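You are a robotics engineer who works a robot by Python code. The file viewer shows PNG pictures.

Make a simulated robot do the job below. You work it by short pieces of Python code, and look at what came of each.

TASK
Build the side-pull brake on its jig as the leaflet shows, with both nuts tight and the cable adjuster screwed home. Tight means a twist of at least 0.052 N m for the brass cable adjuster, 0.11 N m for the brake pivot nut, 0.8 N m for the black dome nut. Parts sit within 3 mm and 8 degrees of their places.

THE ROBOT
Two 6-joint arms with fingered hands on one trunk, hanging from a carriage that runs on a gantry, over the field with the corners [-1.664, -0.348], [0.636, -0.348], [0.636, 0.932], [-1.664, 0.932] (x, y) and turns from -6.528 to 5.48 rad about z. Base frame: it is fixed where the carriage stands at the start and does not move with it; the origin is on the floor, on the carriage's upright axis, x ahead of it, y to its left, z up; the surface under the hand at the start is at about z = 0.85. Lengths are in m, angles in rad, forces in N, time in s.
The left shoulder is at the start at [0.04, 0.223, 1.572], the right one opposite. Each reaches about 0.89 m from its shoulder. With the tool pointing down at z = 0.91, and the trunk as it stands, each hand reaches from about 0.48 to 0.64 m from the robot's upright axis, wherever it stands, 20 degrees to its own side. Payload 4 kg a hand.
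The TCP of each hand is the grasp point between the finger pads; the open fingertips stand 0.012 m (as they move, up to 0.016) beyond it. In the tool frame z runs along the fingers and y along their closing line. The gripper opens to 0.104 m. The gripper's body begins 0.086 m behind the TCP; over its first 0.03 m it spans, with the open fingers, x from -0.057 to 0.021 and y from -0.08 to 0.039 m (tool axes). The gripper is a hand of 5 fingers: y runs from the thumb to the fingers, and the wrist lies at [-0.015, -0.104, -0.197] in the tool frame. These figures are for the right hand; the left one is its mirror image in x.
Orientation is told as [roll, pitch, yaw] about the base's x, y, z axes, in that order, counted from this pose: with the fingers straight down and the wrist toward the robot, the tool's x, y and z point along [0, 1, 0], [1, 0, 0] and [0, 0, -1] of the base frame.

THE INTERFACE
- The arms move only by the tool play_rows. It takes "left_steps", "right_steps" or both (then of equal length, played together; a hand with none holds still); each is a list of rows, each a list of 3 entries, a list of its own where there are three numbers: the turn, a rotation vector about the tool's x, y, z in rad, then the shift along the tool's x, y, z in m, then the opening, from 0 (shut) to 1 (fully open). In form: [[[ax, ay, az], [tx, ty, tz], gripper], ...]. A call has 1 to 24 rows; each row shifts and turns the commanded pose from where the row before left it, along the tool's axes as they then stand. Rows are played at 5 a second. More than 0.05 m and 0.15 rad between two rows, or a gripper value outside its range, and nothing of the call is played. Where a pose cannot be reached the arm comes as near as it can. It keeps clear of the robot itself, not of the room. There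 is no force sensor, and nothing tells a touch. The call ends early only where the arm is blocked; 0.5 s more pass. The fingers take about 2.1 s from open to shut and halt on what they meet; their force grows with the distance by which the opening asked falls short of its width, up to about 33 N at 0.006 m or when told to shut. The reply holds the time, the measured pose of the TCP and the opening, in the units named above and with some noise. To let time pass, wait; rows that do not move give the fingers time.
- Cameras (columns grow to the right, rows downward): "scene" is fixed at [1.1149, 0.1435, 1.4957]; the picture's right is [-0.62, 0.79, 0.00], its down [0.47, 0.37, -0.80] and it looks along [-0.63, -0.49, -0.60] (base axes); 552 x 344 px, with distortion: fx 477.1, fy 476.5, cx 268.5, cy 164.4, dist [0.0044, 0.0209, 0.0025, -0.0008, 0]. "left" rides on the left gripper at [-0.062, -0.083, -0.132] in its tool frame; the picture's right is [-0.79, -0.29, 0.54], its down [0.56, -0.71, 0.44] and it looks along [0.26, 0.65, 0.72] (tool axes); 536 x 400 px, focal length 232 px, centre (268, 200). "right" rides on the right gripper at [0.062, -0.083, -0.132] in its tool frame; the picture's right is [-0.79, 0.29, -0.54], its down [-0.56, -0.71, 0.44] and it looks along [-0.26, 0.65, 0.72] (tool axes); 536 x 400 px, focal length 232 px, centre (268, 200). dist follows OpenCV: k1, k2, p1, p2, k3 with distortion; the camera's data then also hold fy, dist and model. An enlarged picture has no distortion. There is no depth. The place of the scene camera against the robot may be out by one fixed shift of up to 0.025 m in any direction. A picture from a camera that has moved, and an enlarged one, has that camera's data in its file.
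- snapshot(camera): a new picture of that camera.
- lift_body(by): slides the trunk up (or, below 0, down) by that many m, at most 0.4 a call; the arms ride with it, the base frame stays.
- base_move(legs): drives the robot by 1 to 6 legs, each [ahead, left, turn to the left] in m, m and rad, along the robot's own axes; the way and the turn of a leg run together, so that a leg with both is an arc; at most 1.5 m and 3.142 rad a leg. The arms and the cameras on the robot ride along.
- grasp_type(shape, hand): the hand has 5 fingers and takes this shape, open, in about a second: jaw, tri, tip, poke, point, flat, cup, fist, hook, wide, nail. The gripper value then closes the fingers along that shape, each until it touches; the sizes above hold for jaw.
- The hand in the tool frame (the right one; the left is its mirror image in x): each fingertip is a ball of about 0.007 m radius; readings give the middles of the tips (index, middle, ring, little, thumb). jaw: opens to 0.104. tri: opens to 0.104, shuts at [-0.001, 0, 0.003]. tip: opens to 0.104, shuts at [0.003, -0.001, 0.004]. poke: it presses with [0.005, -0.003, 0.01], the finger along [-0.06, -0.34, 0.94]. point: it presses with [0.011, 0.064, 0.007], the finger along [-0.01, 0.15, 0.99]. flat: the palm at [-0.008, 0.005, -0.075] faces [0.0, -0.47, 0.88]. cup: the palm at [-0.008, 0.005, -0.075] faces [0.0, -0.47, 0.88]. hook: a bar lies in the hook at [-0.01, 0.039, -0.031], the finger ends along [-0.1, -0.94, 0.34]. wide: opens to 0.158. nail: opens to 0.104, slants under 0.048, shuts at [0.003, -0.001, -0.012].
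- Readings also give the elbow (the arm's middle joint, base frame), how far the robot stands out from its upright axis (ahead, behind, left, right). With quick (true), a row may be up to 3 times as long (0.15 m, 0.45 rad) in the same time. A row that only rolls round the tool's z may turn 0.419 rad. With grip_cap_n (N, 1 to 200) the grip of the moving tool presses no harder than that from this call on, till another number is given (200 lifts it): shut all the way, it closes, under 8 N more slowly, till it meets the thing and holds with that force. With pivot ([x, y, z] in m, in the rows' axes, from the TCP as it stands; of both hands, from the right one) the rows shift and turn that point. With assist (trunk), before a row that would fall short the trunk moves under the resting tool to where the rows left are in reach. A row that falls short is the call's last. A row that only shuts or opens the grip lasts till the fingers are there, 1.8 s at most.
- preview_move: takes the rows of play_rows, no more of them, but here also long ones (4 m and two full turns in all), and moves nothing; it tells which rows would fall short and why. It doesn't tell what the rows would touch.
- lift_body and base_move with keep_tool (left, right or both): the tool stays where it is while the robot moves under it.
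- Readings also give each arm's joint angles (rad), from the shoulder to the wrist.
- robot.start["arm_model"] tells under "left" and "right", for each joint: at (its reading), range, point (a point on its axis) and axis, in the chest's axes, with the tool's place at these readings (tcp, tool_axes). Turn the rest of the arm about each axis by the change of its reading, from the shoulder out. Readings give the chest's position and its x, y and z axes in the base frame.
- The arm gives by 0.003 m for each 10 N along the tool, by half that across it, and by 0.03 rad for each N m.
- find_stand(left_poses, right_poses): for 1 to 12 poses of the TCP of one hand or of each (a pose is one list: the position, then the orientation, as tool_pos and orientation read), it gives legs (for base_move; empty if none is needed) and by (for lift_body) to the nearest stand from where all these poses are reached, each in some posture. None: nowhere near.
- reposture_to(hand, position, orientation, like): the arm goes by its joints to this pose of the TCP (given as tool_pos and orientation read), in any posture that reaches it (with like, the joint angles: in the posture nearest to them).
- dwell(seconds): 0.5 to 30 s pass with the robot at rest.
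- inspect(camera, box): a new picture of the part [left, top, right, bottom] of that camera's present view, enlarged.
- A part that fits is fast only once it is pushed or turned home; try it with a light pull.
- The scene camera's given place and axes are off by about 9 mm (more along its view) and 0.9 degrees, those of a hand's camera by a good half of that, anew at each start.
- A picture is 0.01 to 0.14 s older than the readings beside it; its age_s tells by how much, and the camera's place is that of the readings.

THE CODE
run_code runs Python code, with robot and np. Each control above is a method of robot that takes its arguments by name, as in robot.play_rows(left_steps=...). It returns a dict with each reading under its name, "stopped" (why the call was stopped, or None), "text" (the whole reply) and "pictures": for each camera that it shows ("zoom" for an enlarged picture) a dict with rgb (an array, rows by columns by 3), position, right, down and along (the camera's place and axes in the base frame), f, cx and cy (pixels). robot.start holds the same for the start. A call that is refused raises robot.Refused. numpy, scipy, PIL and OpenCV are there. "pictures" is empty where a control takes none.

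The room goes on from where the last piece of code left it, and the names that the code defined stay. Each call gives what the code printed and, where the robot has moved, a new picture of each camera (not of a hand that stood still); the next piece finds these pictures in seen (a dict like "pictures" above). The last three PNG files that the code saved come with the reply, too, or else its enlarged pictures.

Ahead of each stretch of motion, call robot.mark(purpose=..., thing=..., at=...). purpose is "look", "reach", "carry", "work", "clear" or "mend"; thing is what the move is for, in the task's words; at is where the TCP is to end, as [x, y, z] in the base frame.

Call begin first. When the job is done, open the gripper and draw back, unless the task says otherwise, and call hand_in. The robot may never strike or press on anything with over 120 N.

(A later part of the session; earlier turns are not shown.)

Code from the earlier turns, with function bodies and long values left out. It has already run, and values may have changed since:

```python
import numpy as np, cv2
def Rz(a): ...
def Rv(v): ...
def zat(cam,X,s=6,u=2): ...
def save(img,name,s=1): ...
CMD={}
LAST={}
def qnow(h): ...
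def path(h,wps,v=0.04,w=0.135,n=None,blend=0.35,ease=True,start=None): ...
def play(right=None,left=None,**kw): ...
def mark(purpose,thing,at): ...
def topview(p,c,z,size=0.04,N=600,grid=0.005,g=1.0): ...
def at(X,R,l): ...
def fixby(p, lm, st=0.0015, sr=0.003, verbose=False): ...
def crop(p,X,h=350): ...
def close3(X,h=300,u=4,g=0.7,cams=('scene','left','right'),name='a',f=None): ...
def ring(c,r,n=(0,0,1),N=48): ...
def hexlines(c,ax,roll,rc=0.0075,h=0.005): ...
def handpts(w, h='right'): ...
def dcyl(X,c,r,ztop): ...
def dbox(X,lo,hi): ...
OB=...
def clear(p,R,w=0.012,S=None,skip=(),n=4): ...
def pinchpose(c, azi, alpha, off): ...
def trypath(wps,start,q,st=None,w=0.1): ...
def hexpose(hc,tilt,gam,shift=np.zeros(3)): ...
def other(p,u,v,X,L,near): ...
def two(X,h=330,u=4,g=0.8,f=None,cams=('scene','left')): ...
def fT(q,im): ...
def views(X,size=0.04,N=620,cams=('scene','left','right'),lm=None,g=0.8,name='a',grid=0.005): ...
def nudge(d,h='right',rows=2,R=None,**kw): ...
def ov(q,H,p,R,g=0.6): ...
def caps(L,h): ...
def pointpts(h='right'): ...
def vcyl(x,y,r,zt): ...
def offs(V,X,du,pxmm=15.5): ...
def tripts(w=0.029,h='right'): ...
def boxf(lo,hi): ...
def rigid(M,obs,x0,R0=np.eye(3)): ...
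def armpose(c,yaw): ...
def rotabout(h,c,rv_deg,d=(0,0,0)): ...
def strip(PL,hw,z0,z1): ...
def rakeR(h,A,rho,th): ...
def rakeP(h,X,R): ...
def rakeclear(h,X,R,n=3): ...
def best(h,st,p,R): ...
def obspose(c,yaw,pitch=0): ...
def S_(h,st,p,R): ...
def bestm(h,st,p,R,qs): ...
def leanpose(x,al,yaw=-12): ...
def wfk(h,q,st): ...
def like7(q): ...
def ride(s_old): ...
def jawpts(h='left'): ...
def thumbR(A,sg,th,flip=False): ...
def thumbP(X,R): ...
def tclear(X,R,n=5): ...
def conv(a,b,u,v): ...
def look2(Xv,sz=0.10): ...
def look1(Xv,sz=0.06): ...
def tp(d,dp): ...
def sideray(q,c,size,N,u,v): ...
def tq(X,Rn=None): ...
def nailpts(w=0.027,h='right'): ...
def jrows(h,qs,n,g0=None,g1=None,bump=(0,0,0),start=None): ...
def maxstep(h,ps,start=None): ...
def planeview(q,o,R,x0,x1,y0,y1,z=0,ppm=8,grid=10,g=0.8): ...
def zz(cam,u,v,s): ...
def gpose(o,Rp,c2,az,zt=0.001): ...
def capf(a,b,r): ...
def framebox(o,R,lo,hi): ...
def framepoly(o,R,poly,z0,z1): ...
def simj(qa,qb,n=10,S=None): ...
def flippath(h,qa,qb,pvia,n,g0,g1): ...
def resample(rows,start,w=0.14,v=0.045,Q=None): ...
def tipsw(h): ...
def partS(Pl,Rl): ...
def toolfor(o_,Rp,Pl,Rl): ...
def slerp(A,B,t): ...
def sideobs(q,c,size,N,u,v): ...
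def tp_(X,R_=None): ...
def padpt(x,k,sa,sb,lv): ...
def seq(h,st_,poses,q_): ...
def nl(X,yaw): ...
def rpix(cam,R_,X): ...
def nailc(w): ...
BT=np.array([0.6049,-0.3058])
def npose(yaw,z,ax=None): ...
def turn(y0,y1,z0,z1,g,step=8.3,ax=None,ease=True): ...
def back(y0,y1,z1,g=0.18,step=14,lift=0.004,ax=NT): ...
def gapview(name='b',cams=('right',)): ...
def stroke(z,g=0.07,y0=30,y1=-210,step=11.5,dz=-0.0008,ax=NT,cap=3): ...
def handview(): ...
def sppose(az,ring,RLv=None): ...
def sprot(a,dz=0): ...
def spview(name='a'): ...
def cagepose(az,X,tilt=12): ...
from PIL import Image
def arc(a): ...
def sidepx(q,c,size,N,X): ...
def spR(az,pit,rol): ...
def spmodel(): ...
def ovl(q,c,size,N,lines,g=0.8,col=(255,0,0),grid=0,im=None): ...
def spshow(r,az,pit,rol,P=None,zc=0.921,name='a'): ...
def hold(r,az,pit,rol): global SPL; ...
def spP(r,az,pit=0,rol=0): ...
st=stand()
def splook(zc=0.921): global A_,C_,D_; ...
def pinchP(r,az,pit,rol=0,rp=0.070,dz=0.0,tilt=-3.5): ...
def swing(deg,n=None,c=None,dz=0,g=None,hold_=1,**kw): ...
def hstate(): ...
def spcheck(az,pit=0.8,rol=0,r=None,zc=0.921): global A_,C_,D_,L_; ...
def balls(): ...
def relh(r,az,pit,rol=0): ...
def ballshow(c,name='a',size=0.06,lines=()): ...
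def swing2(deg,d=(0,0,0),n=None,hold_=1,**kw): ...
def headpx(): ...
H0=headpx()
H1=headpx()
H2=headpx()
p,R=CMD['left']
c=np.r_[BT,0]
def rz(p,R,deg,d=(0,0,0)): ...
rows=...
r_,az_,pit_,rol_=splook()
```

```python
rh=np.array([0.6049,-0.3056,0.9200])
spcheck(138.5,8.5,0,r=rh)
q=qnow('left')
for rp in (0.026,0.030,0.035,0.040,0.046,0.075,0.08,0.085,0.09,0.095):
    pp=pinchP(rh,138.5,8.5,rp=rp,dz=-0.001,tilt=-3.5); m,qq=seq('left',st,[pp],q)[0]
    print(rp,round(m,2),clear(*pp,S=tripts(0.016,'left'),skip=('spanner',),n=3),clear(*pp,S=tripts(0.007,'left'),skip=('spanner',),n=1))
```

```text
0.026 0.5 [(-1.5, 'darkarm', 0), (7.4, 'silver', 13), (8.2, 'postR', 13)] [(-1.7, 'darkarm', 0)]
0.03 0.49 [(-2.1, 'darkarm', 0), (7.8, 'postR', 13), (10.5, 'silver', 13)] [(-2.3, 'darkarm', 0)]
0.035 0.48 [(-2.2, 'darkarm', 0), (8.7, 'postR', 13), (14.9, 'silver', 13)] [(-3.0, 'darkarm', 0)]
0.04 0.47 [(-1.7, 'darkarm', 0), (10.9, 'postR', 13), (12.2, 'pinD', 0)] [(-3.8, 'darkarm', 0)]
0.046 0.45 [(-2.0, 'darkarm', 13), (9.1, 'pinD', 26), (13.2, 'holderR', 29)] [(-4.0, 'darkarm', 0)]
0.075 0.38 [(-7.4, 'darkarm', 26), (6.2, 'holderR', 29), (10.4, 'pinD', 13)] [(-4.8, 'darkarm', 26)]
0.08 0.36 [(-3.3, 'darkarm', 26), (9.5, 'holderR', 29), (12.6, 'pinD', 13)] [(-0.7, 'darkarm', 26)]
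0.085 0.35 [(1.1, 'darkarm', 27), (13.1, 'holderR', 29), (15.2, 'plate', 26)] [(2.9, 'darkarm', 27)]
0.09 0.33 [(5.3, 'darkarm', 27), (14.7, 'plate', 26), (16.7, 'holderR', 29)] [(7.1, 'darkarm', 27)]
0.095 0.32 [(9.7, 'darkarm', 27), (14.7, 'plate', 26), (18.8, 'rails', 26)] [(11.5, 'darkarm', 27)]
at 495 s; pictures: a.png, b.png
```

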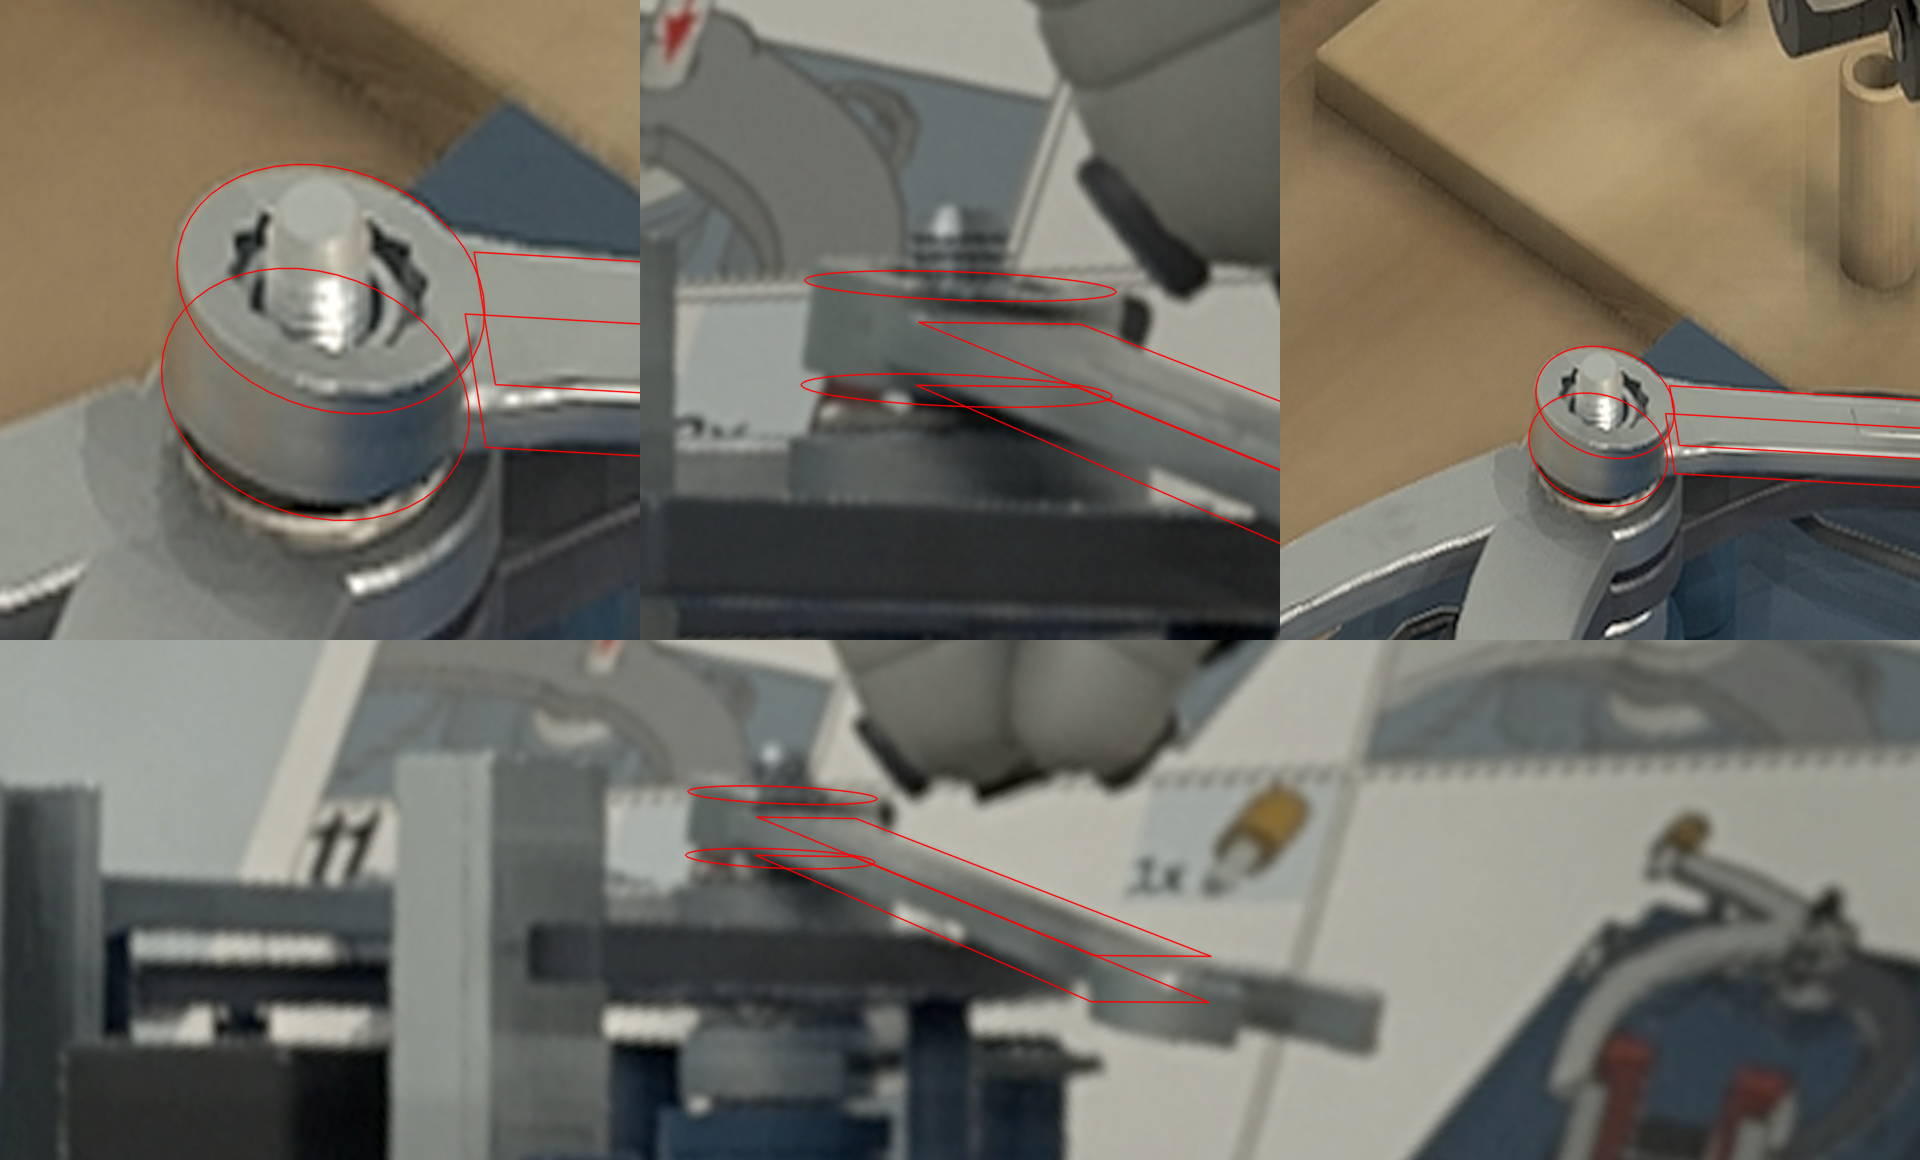

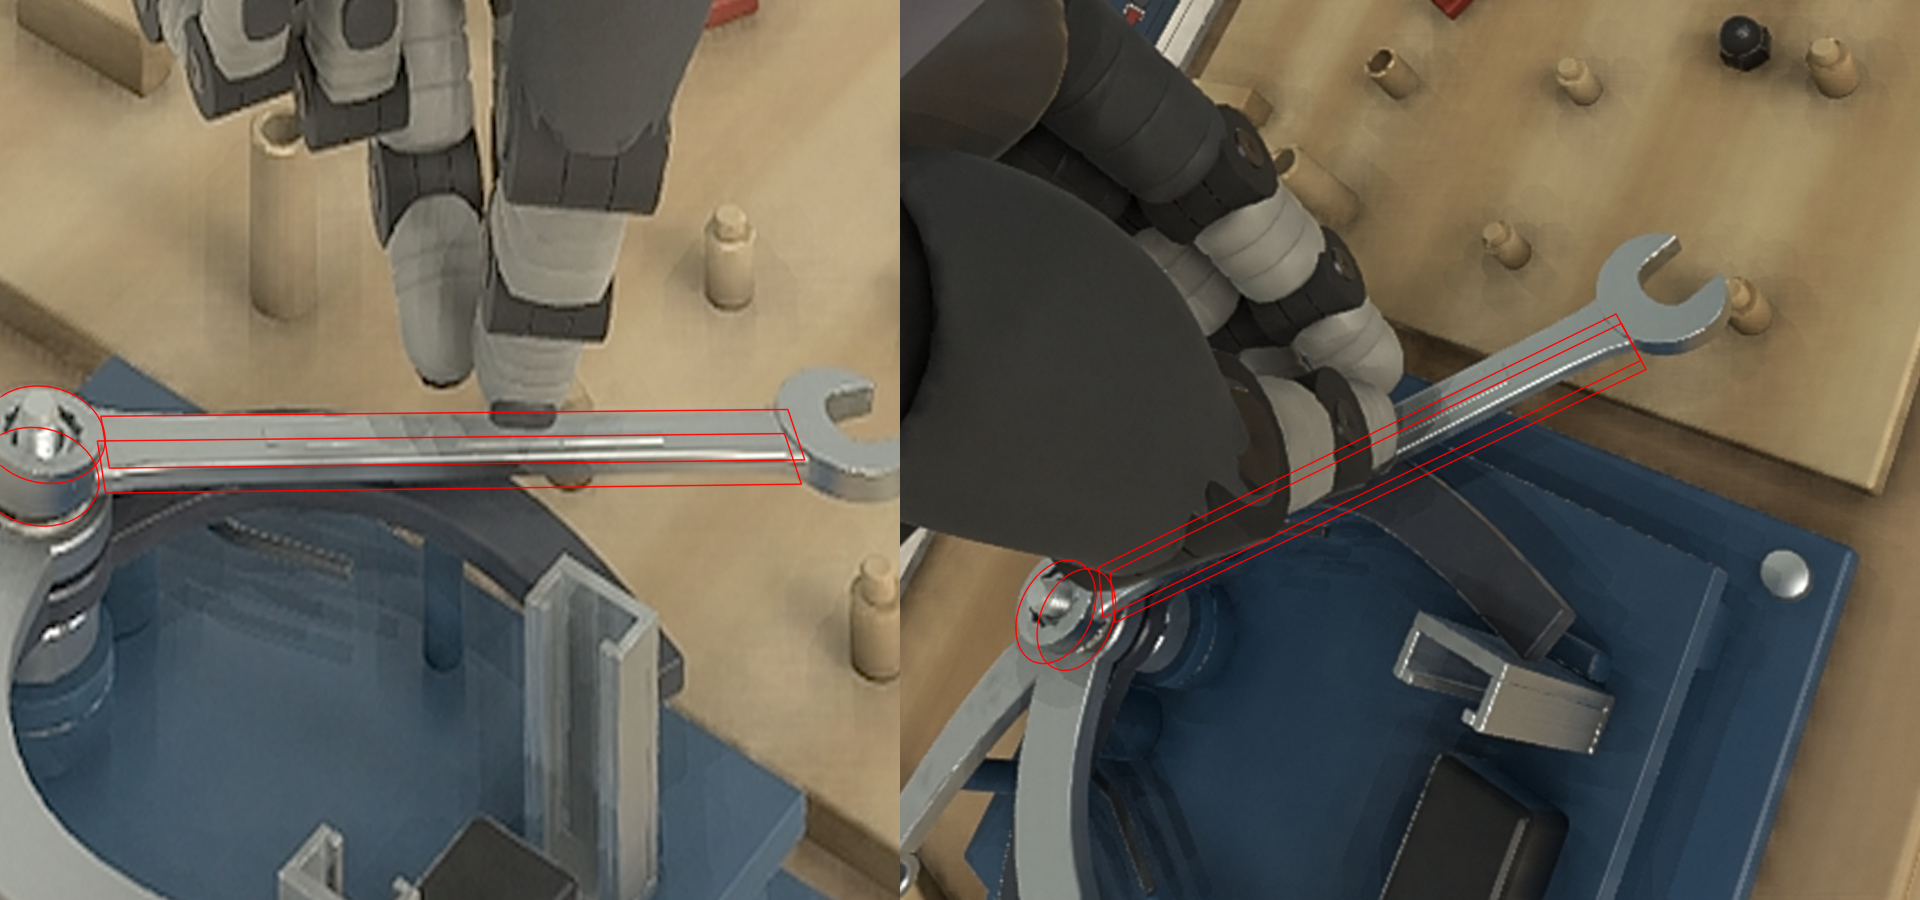

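```python
rh=np.array([0.6049,-0.3056,0.9203]); AZ=139.8
pp,RP=pinchP(rh,AZ,8.9,rol=-2,rp=0.090,dz=-0.001,tilt=-3.5)
ppc=pp+[0.0026,-0.0018,-0.0024]   # arm error and reading bias seen in this posture
print(clear(pp,RP,S=tripts(0.022,'left'),skip=('spanner',)))
rows=path('left',[(ppc-RP[:,2]*0.016,RP,0.21),(ppc,RP,0.21)],v=0.008,w=0.07)
rows=[(p_,R_,0.21) for p_,R_,g_ in rows]
print(len(rows)); mark('mend','spanner',ppc)
play(left=rows+[rows[-1]],grip_cap_n=5)
_=relh(rh,AZ,8.9)
spcheck(AZ,8.9,-5,r=rh)
ballshow(balls().mean(0)+[0,0,0.003],'a',size=0.07)
```

```text
[(5.5, 'darkarm', 27), (14.7, 'plate', 26), (17.5, 'holderR', 29), (18.2, 'rails', 26)]
7
left t=496.5 pos [ 0.537  -0.2483  0.9082] rpy [   9.    -1.5 -130.1] w 0.0207 err mm [-0.6  0.5  2.4] deg [-0.03 -0.04  0.33] q [-0.26  0.13  1.86  0.34 -0.94 -0.58] zc 1.4729
idx,mid,thumb in spanner frame (mm)
 [[ 97.   17.7  -1.9]
 [ 79.7  18.7  -1.4]
 [ 89.4 -17.1  -2. ]] 0.0207
at 496 s; pictures: scene, left, b.png, a.png
```

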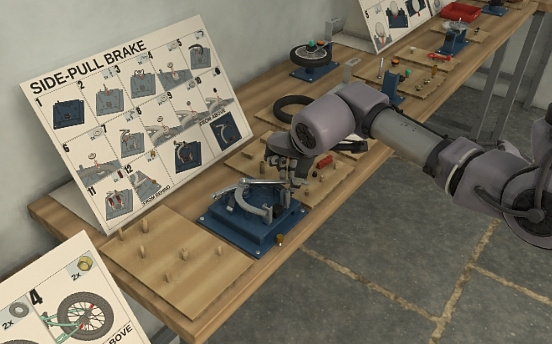

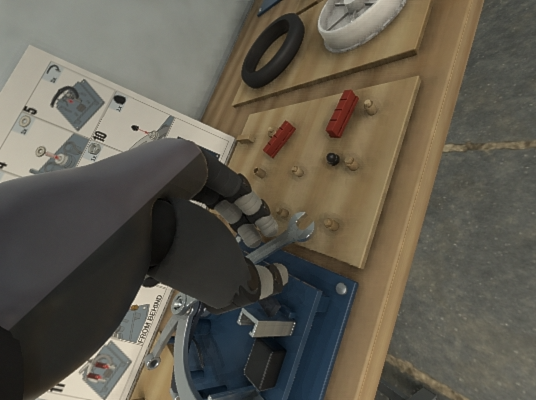

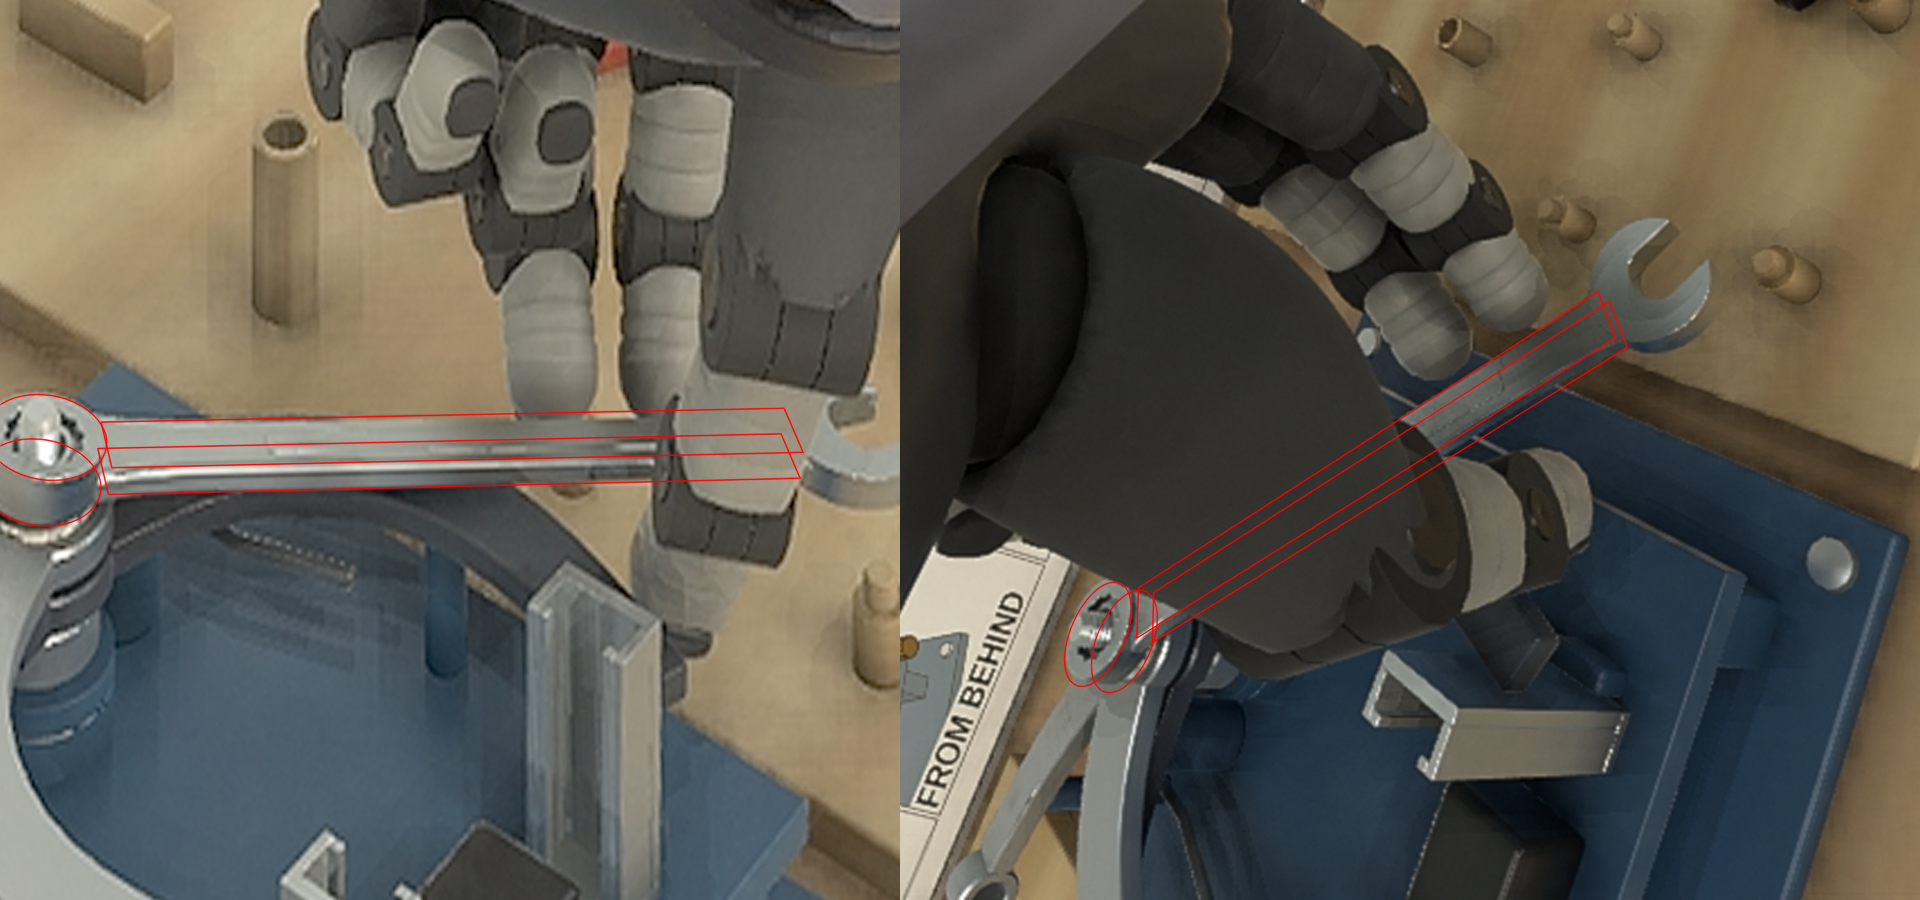

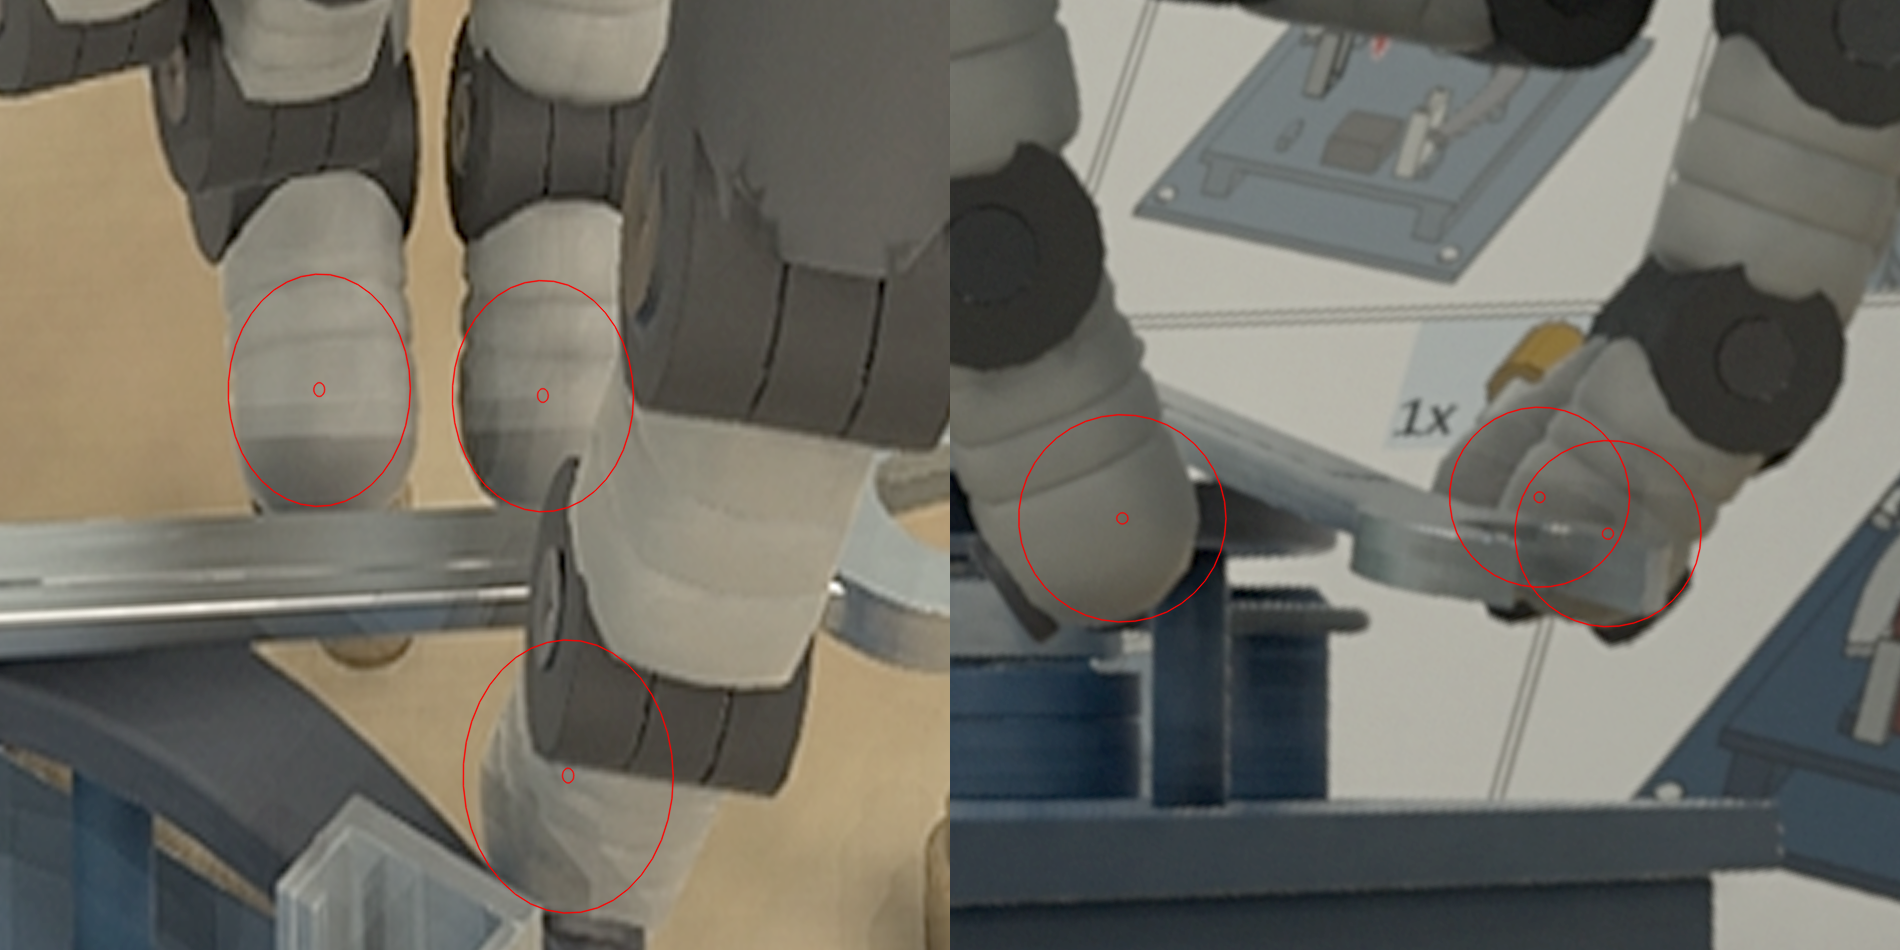

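```python
p,R=CMD['left']; d=spR(AZ,8.9,0)
p1=p+d@[0,0.001,0.0004]
mark('mend','spanner',p1)
play(left=[(p1,R,0.13),(p1,R,0.0),(p1,R,0.0),(p1,R,0.0),(p1,R,0.0)],grip_cap_n=5)
_=relh(rh,AZ,8.9); print(LAST['left_fingertips'])
p,R=CMD['left']; ax_=d[:,1]; rows=[]
for t in (0.15,0.45,0.75,0.95,1,1):
    Q=Rv(ax_*np.radians(-8.4*t))@Rv(d[:,0]*np.radians(2*t)); rows.append((rh+Q@(p-rh),Q@R,0.0))
play(left=rows)
hstate()
spcheck(AZ,0.5,0,r=rh)
H0=headpx()
```

```text
left t=498.3 pos [ 0.5365 -0.249   0.9087] rpy [   8.9   -1.5 -130.1] w 0.0 err mm [-0.3  0.5  2.4] deg [-0.05  0.01  0.35] q [-0.26  0.13  1.87  0.34 -0.94 -0.58] zc 1.4729
idx,mid,thumb in spanner frame (mm)
 [[95.5  7.2 -2.4]
 [79.4  3.8 -0.4]
 [89.5 -2.8 -1.3]] 0.0
[[-0.0061, 0.0062, 0.0048], [0.0101, 0.0029, 0.0027], [0.0254, -0.007, -0.0612], [0.0421, -0.0098, -0.0653], [0.0, -0.0038, 0.0034]]
left t=500.0 pos [ 0.5366 -0.2478  0.9212] rpy [   0.5   -3.5 -130.1] w 0.0 err mm [0.6 1.  1.9] deg [-0.03  0.02  0.12] q [-0.25  0.25  1.89  0.56 -0.99 -0.51] zc 1.4729
az cmd 140.4 tcp 139.7 idx 143.59 mid 141.87 thumb 137.4 lag mm -1.1 z [0.9167 0.9188 0.9176] w 0.0 [[-0.0061, 0.0062, 0.0048], [0.0101, 0.0029, 0.0027], [0.0, -0.0038, 0.0034]]
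at 500 s; pictures: scene, left, a.png, b.png
```

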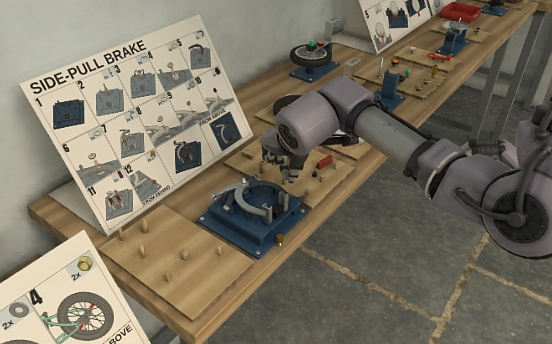

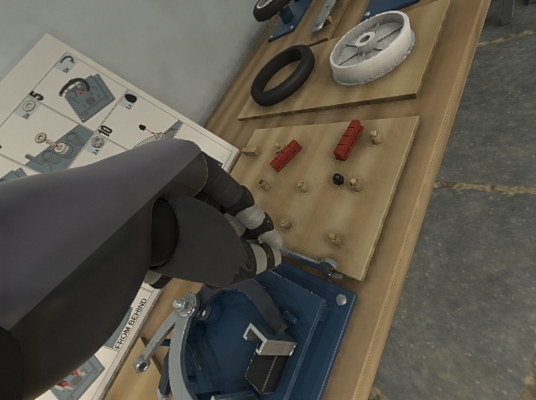

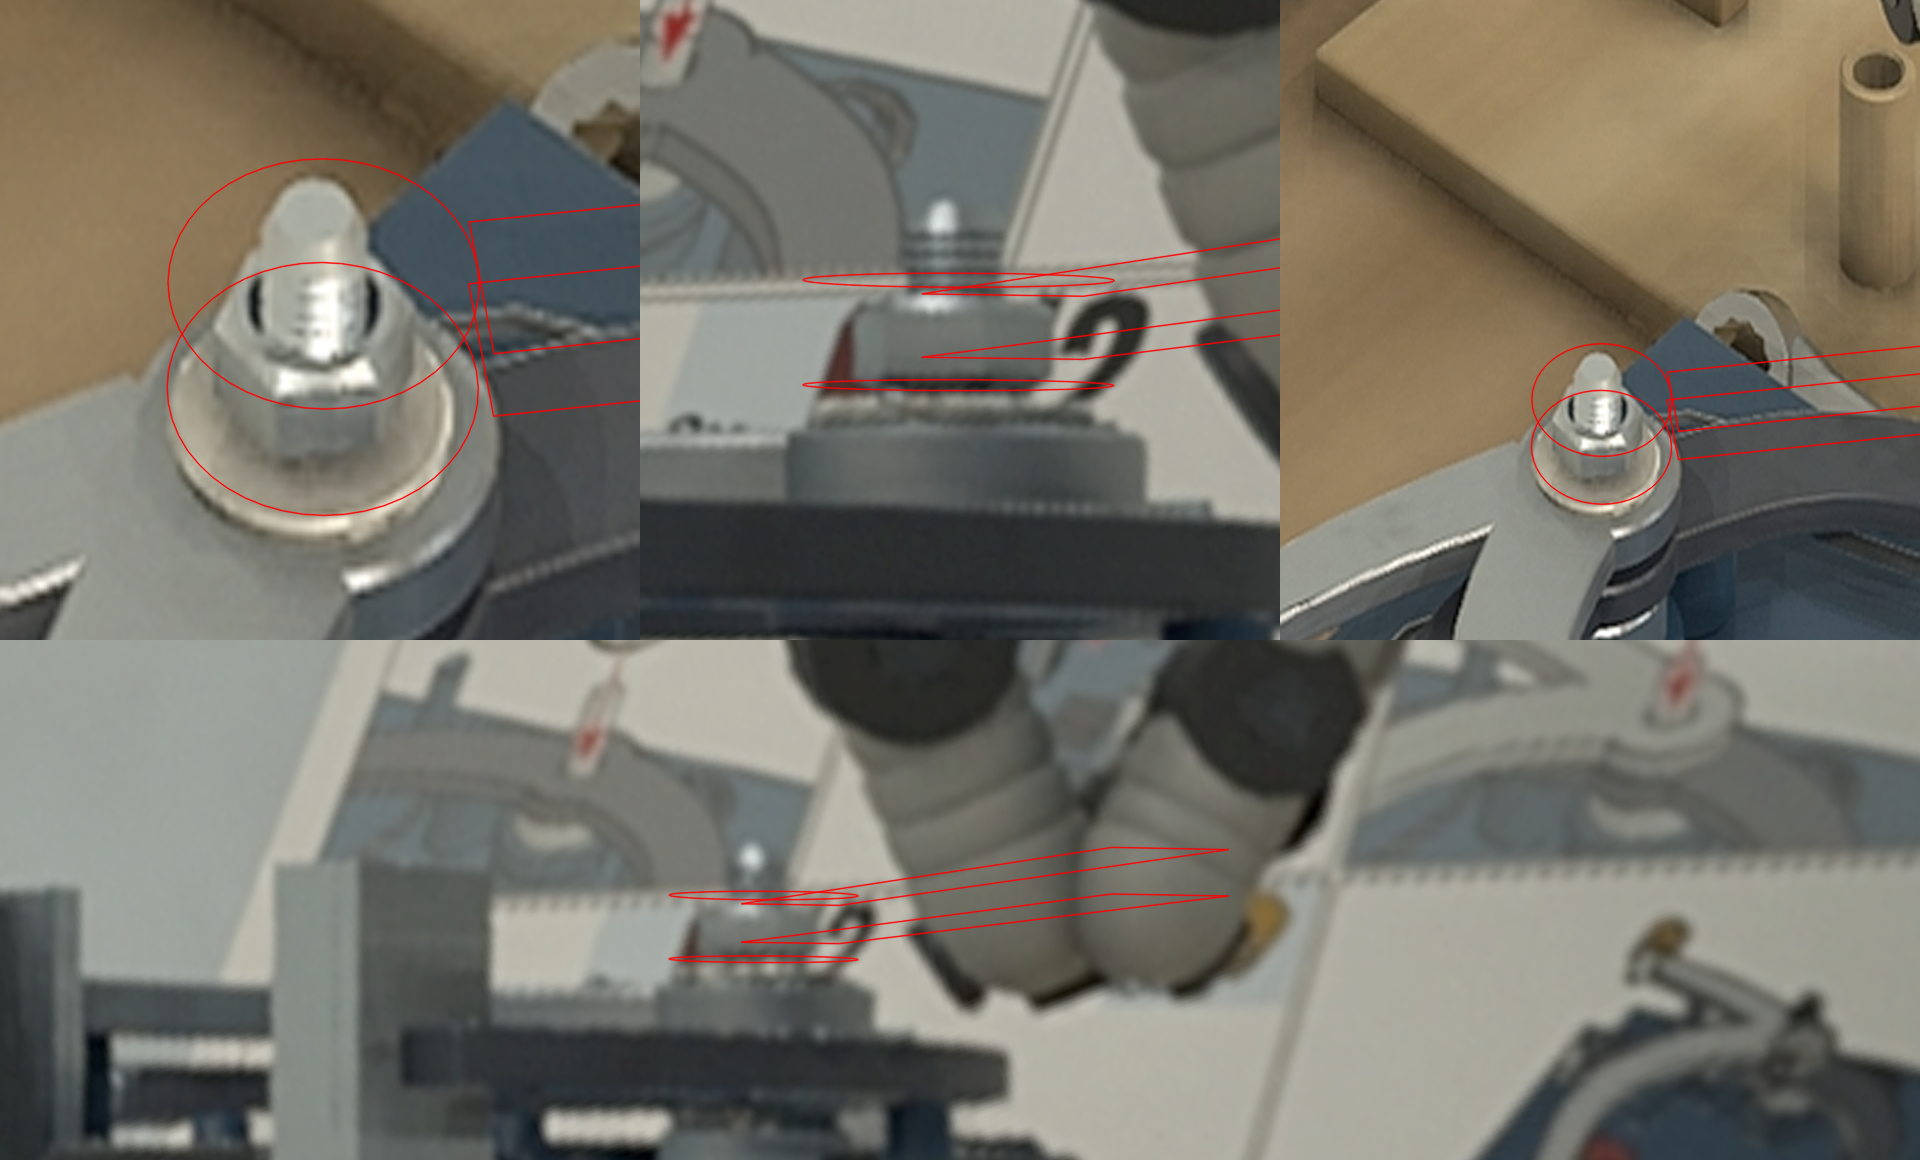

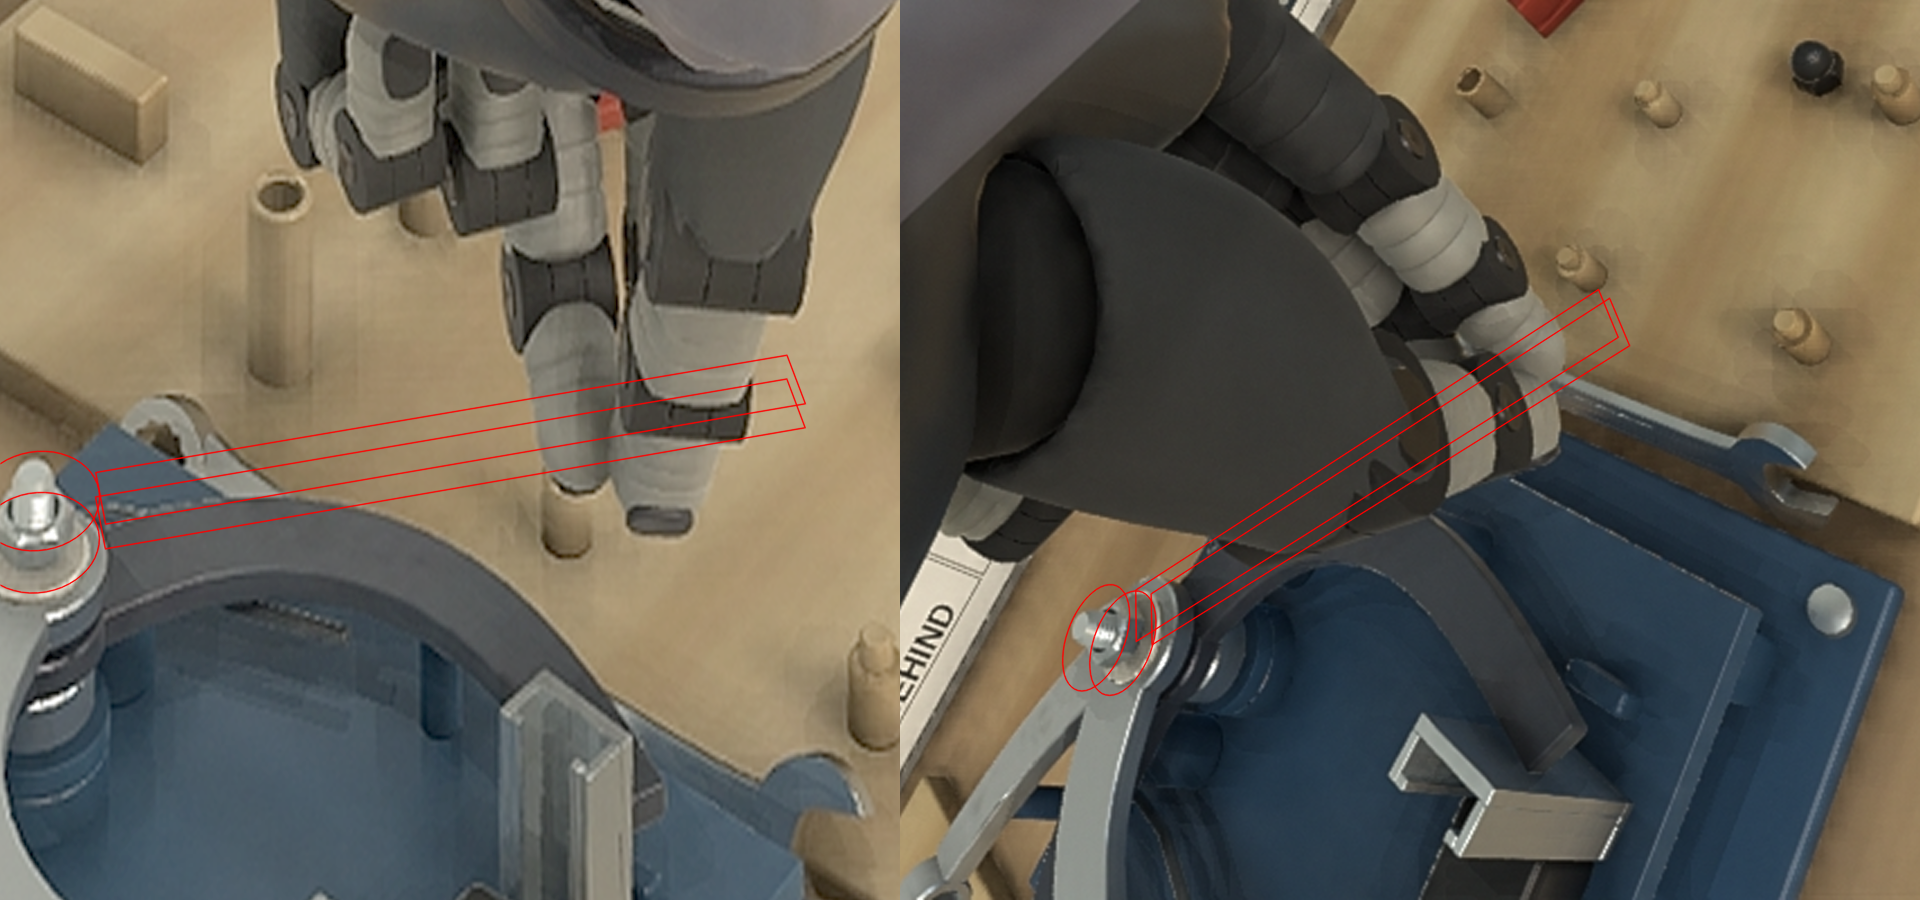

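```python
X=np.array([0.535,-0.28,0.858])
S_=zat('scene',X,4,2); L_=zat('left',X,1.6,2); R__=zat('right',X,4,2)
Image.fromarray(np.hstack([cv2.resize(S_['rgb'],(960,int(960*S_['rgb'].shape[0]/S_['rgb'].shape[1])))[:598],cv2.resize(R__['rgb'],(802,598))])).save('a.png')
Image.fromarray(cv2.resize(L_['rgb'],(1340,1000),interpolation=cv2.INTER_CUBIC)).save('b.png')
save(np.hstack([topview(S_,X,0.858,0.18,900,grid=0.01,g=0.7),topview(L_,X,0.858,0.18,900,grid=0.01,g=0.7)]),'c')
print(OB.keys())
```

```text
dict_keys(['pinA', 'pinB', 'pinC', 'pinD', 'postL', 'postR', 'boss', 'plate', 'base', 'rails', 'block', 'table', 'boards', 'adj', 'leaflet', 'silver', 'bolt', 'peg1', 'peg2', 'peg3', 'peg4', 'peg5', 'dome', 'stopR', 'stopL', 'holderR', 'darkarm', 'rivet', 'sp1', 'sp2', 'sp3', 'sp4', 'sp5', 'sp6', 'holderL', 'pad1', 'pad2', 'blk1', 'blk2', 'tube1', 'tube2', 'discpeg', 'spanner'])
at 500 s; pictures: a.png, b.png, c.png
```

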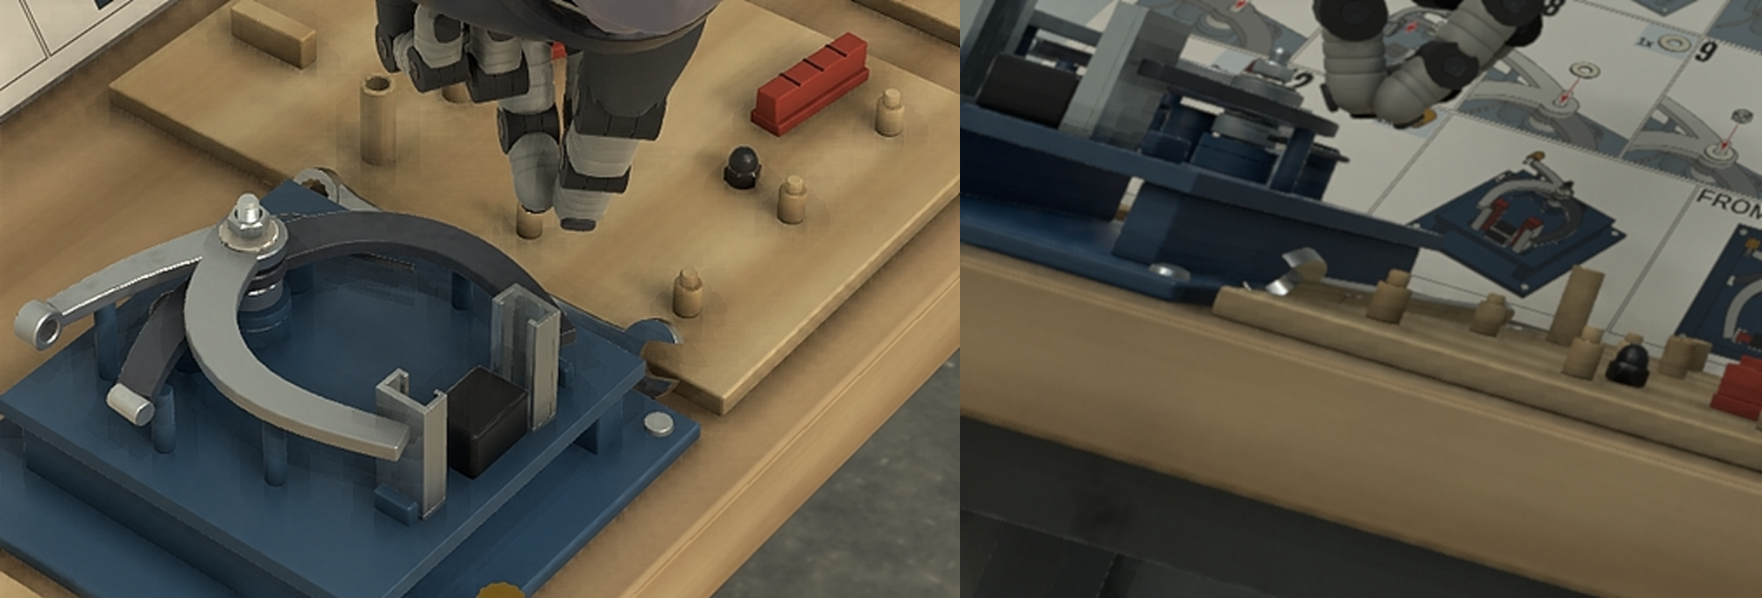

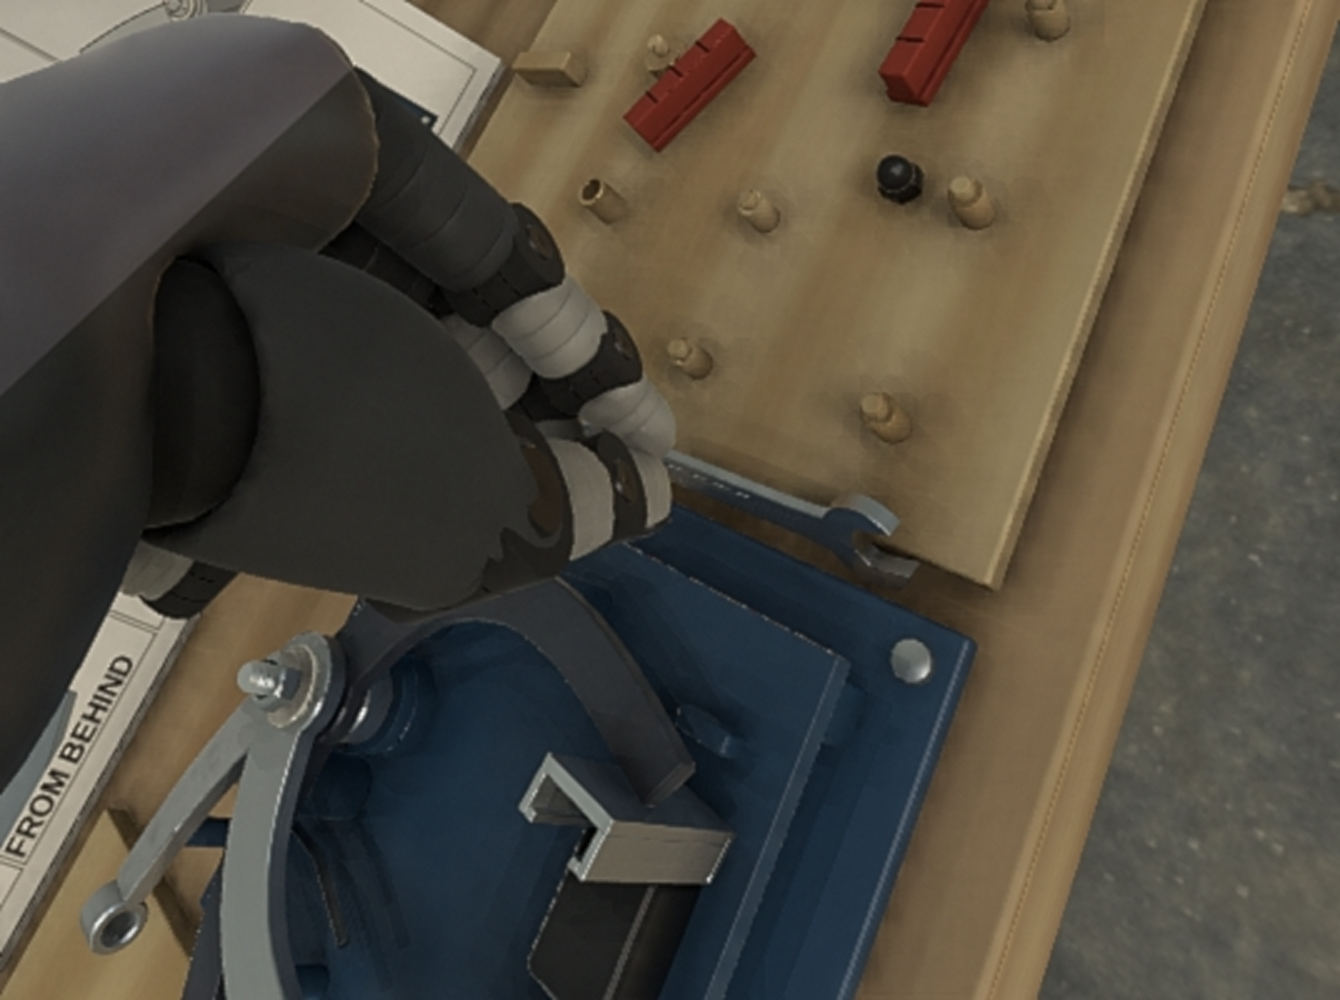

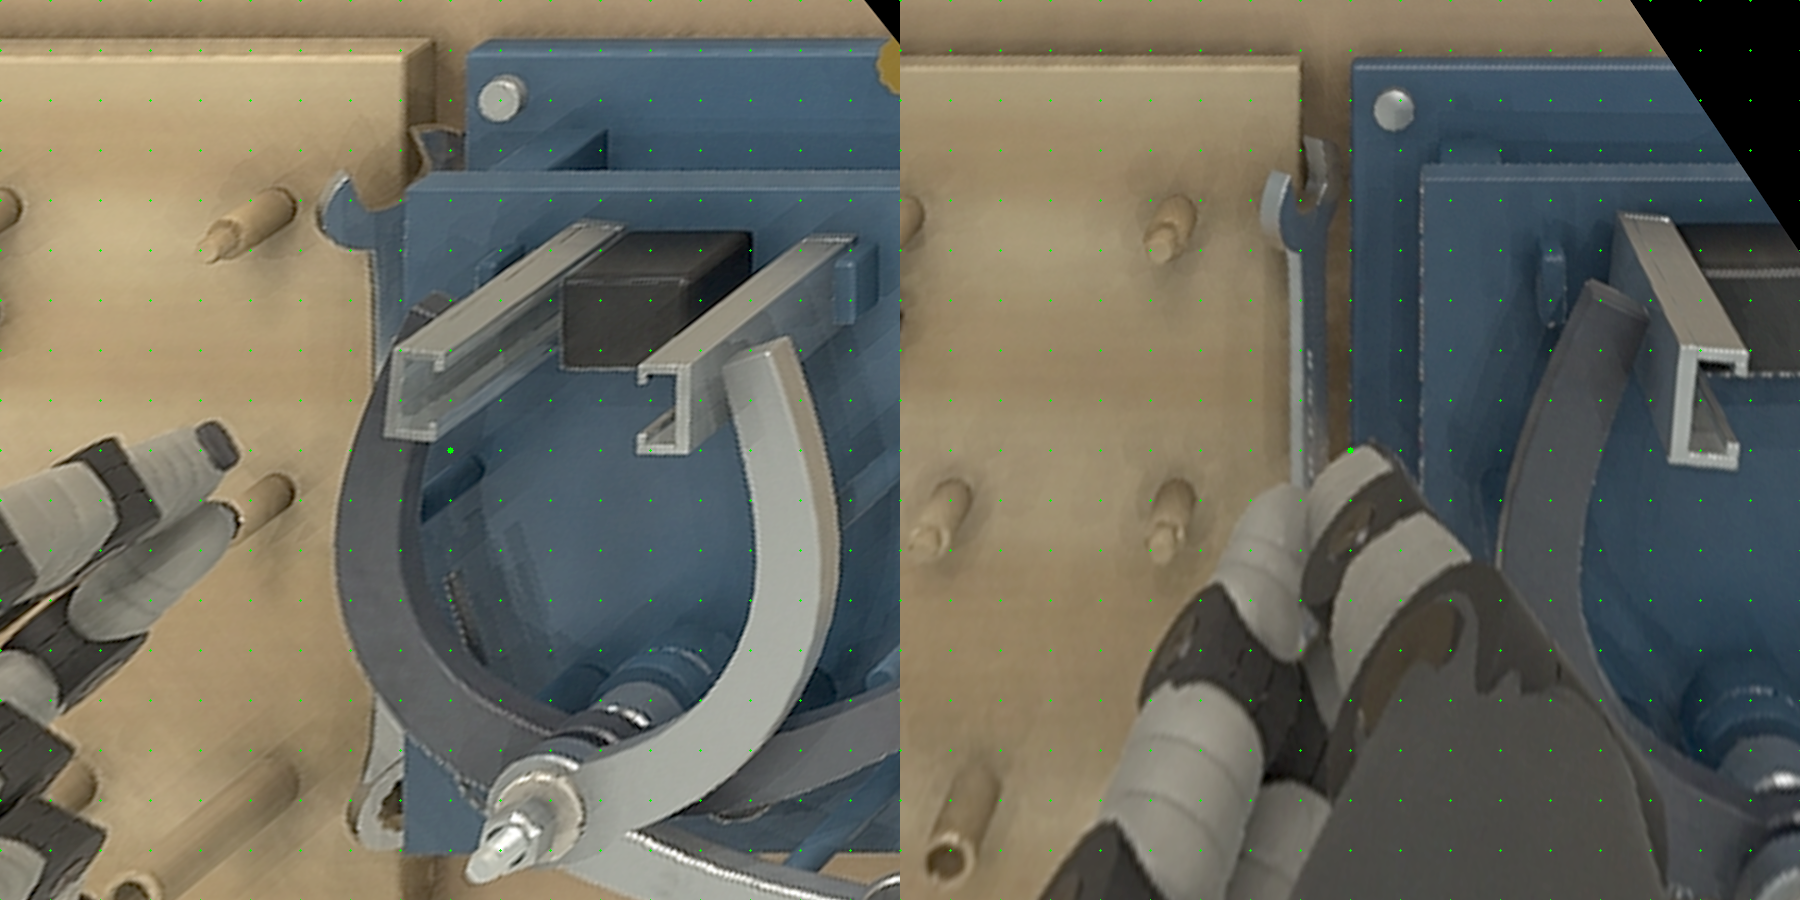

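```python
import os,glob
fs=sorted(glob.glob('*.png')+glob.glob('*/*.png'),key=os.path.getmtime)
import re
fz=sorted([(int(re.match(r'pics/(\d+)_',f).group(1)),f) for f in fs if f.startswith('pics/') and f.endswith('.png')])
zs_=[(n,f) for n,f in fz if 'zoom' in f and 1250<n<1600]
print(len(zs_))
def sheet(lst,name,w=190,h=130,cols=10):
    rows=[]; 
    for i in range(0,len(lst),cols):
        r=[]
        for n,f in lst[i:i+cols]:
            im=cv2.resize(np.array(Image.open(f).convert('RGB')),(w,h)); cv2.putText(im,str(n),(3,14),0,0.5,(255,255,0),1); r.append(im)
        r+=[np.zeros((h,w,3),np.uint8)]*(cols-len(r)); rows.append(np.hstack(r))
    save(np.vstack(rows),name)
sheet(zs_[:90],'a'); sheet(zs_[90:180],'b')
```

```text
118
at 500 s; pictures: a.png, b.png
```

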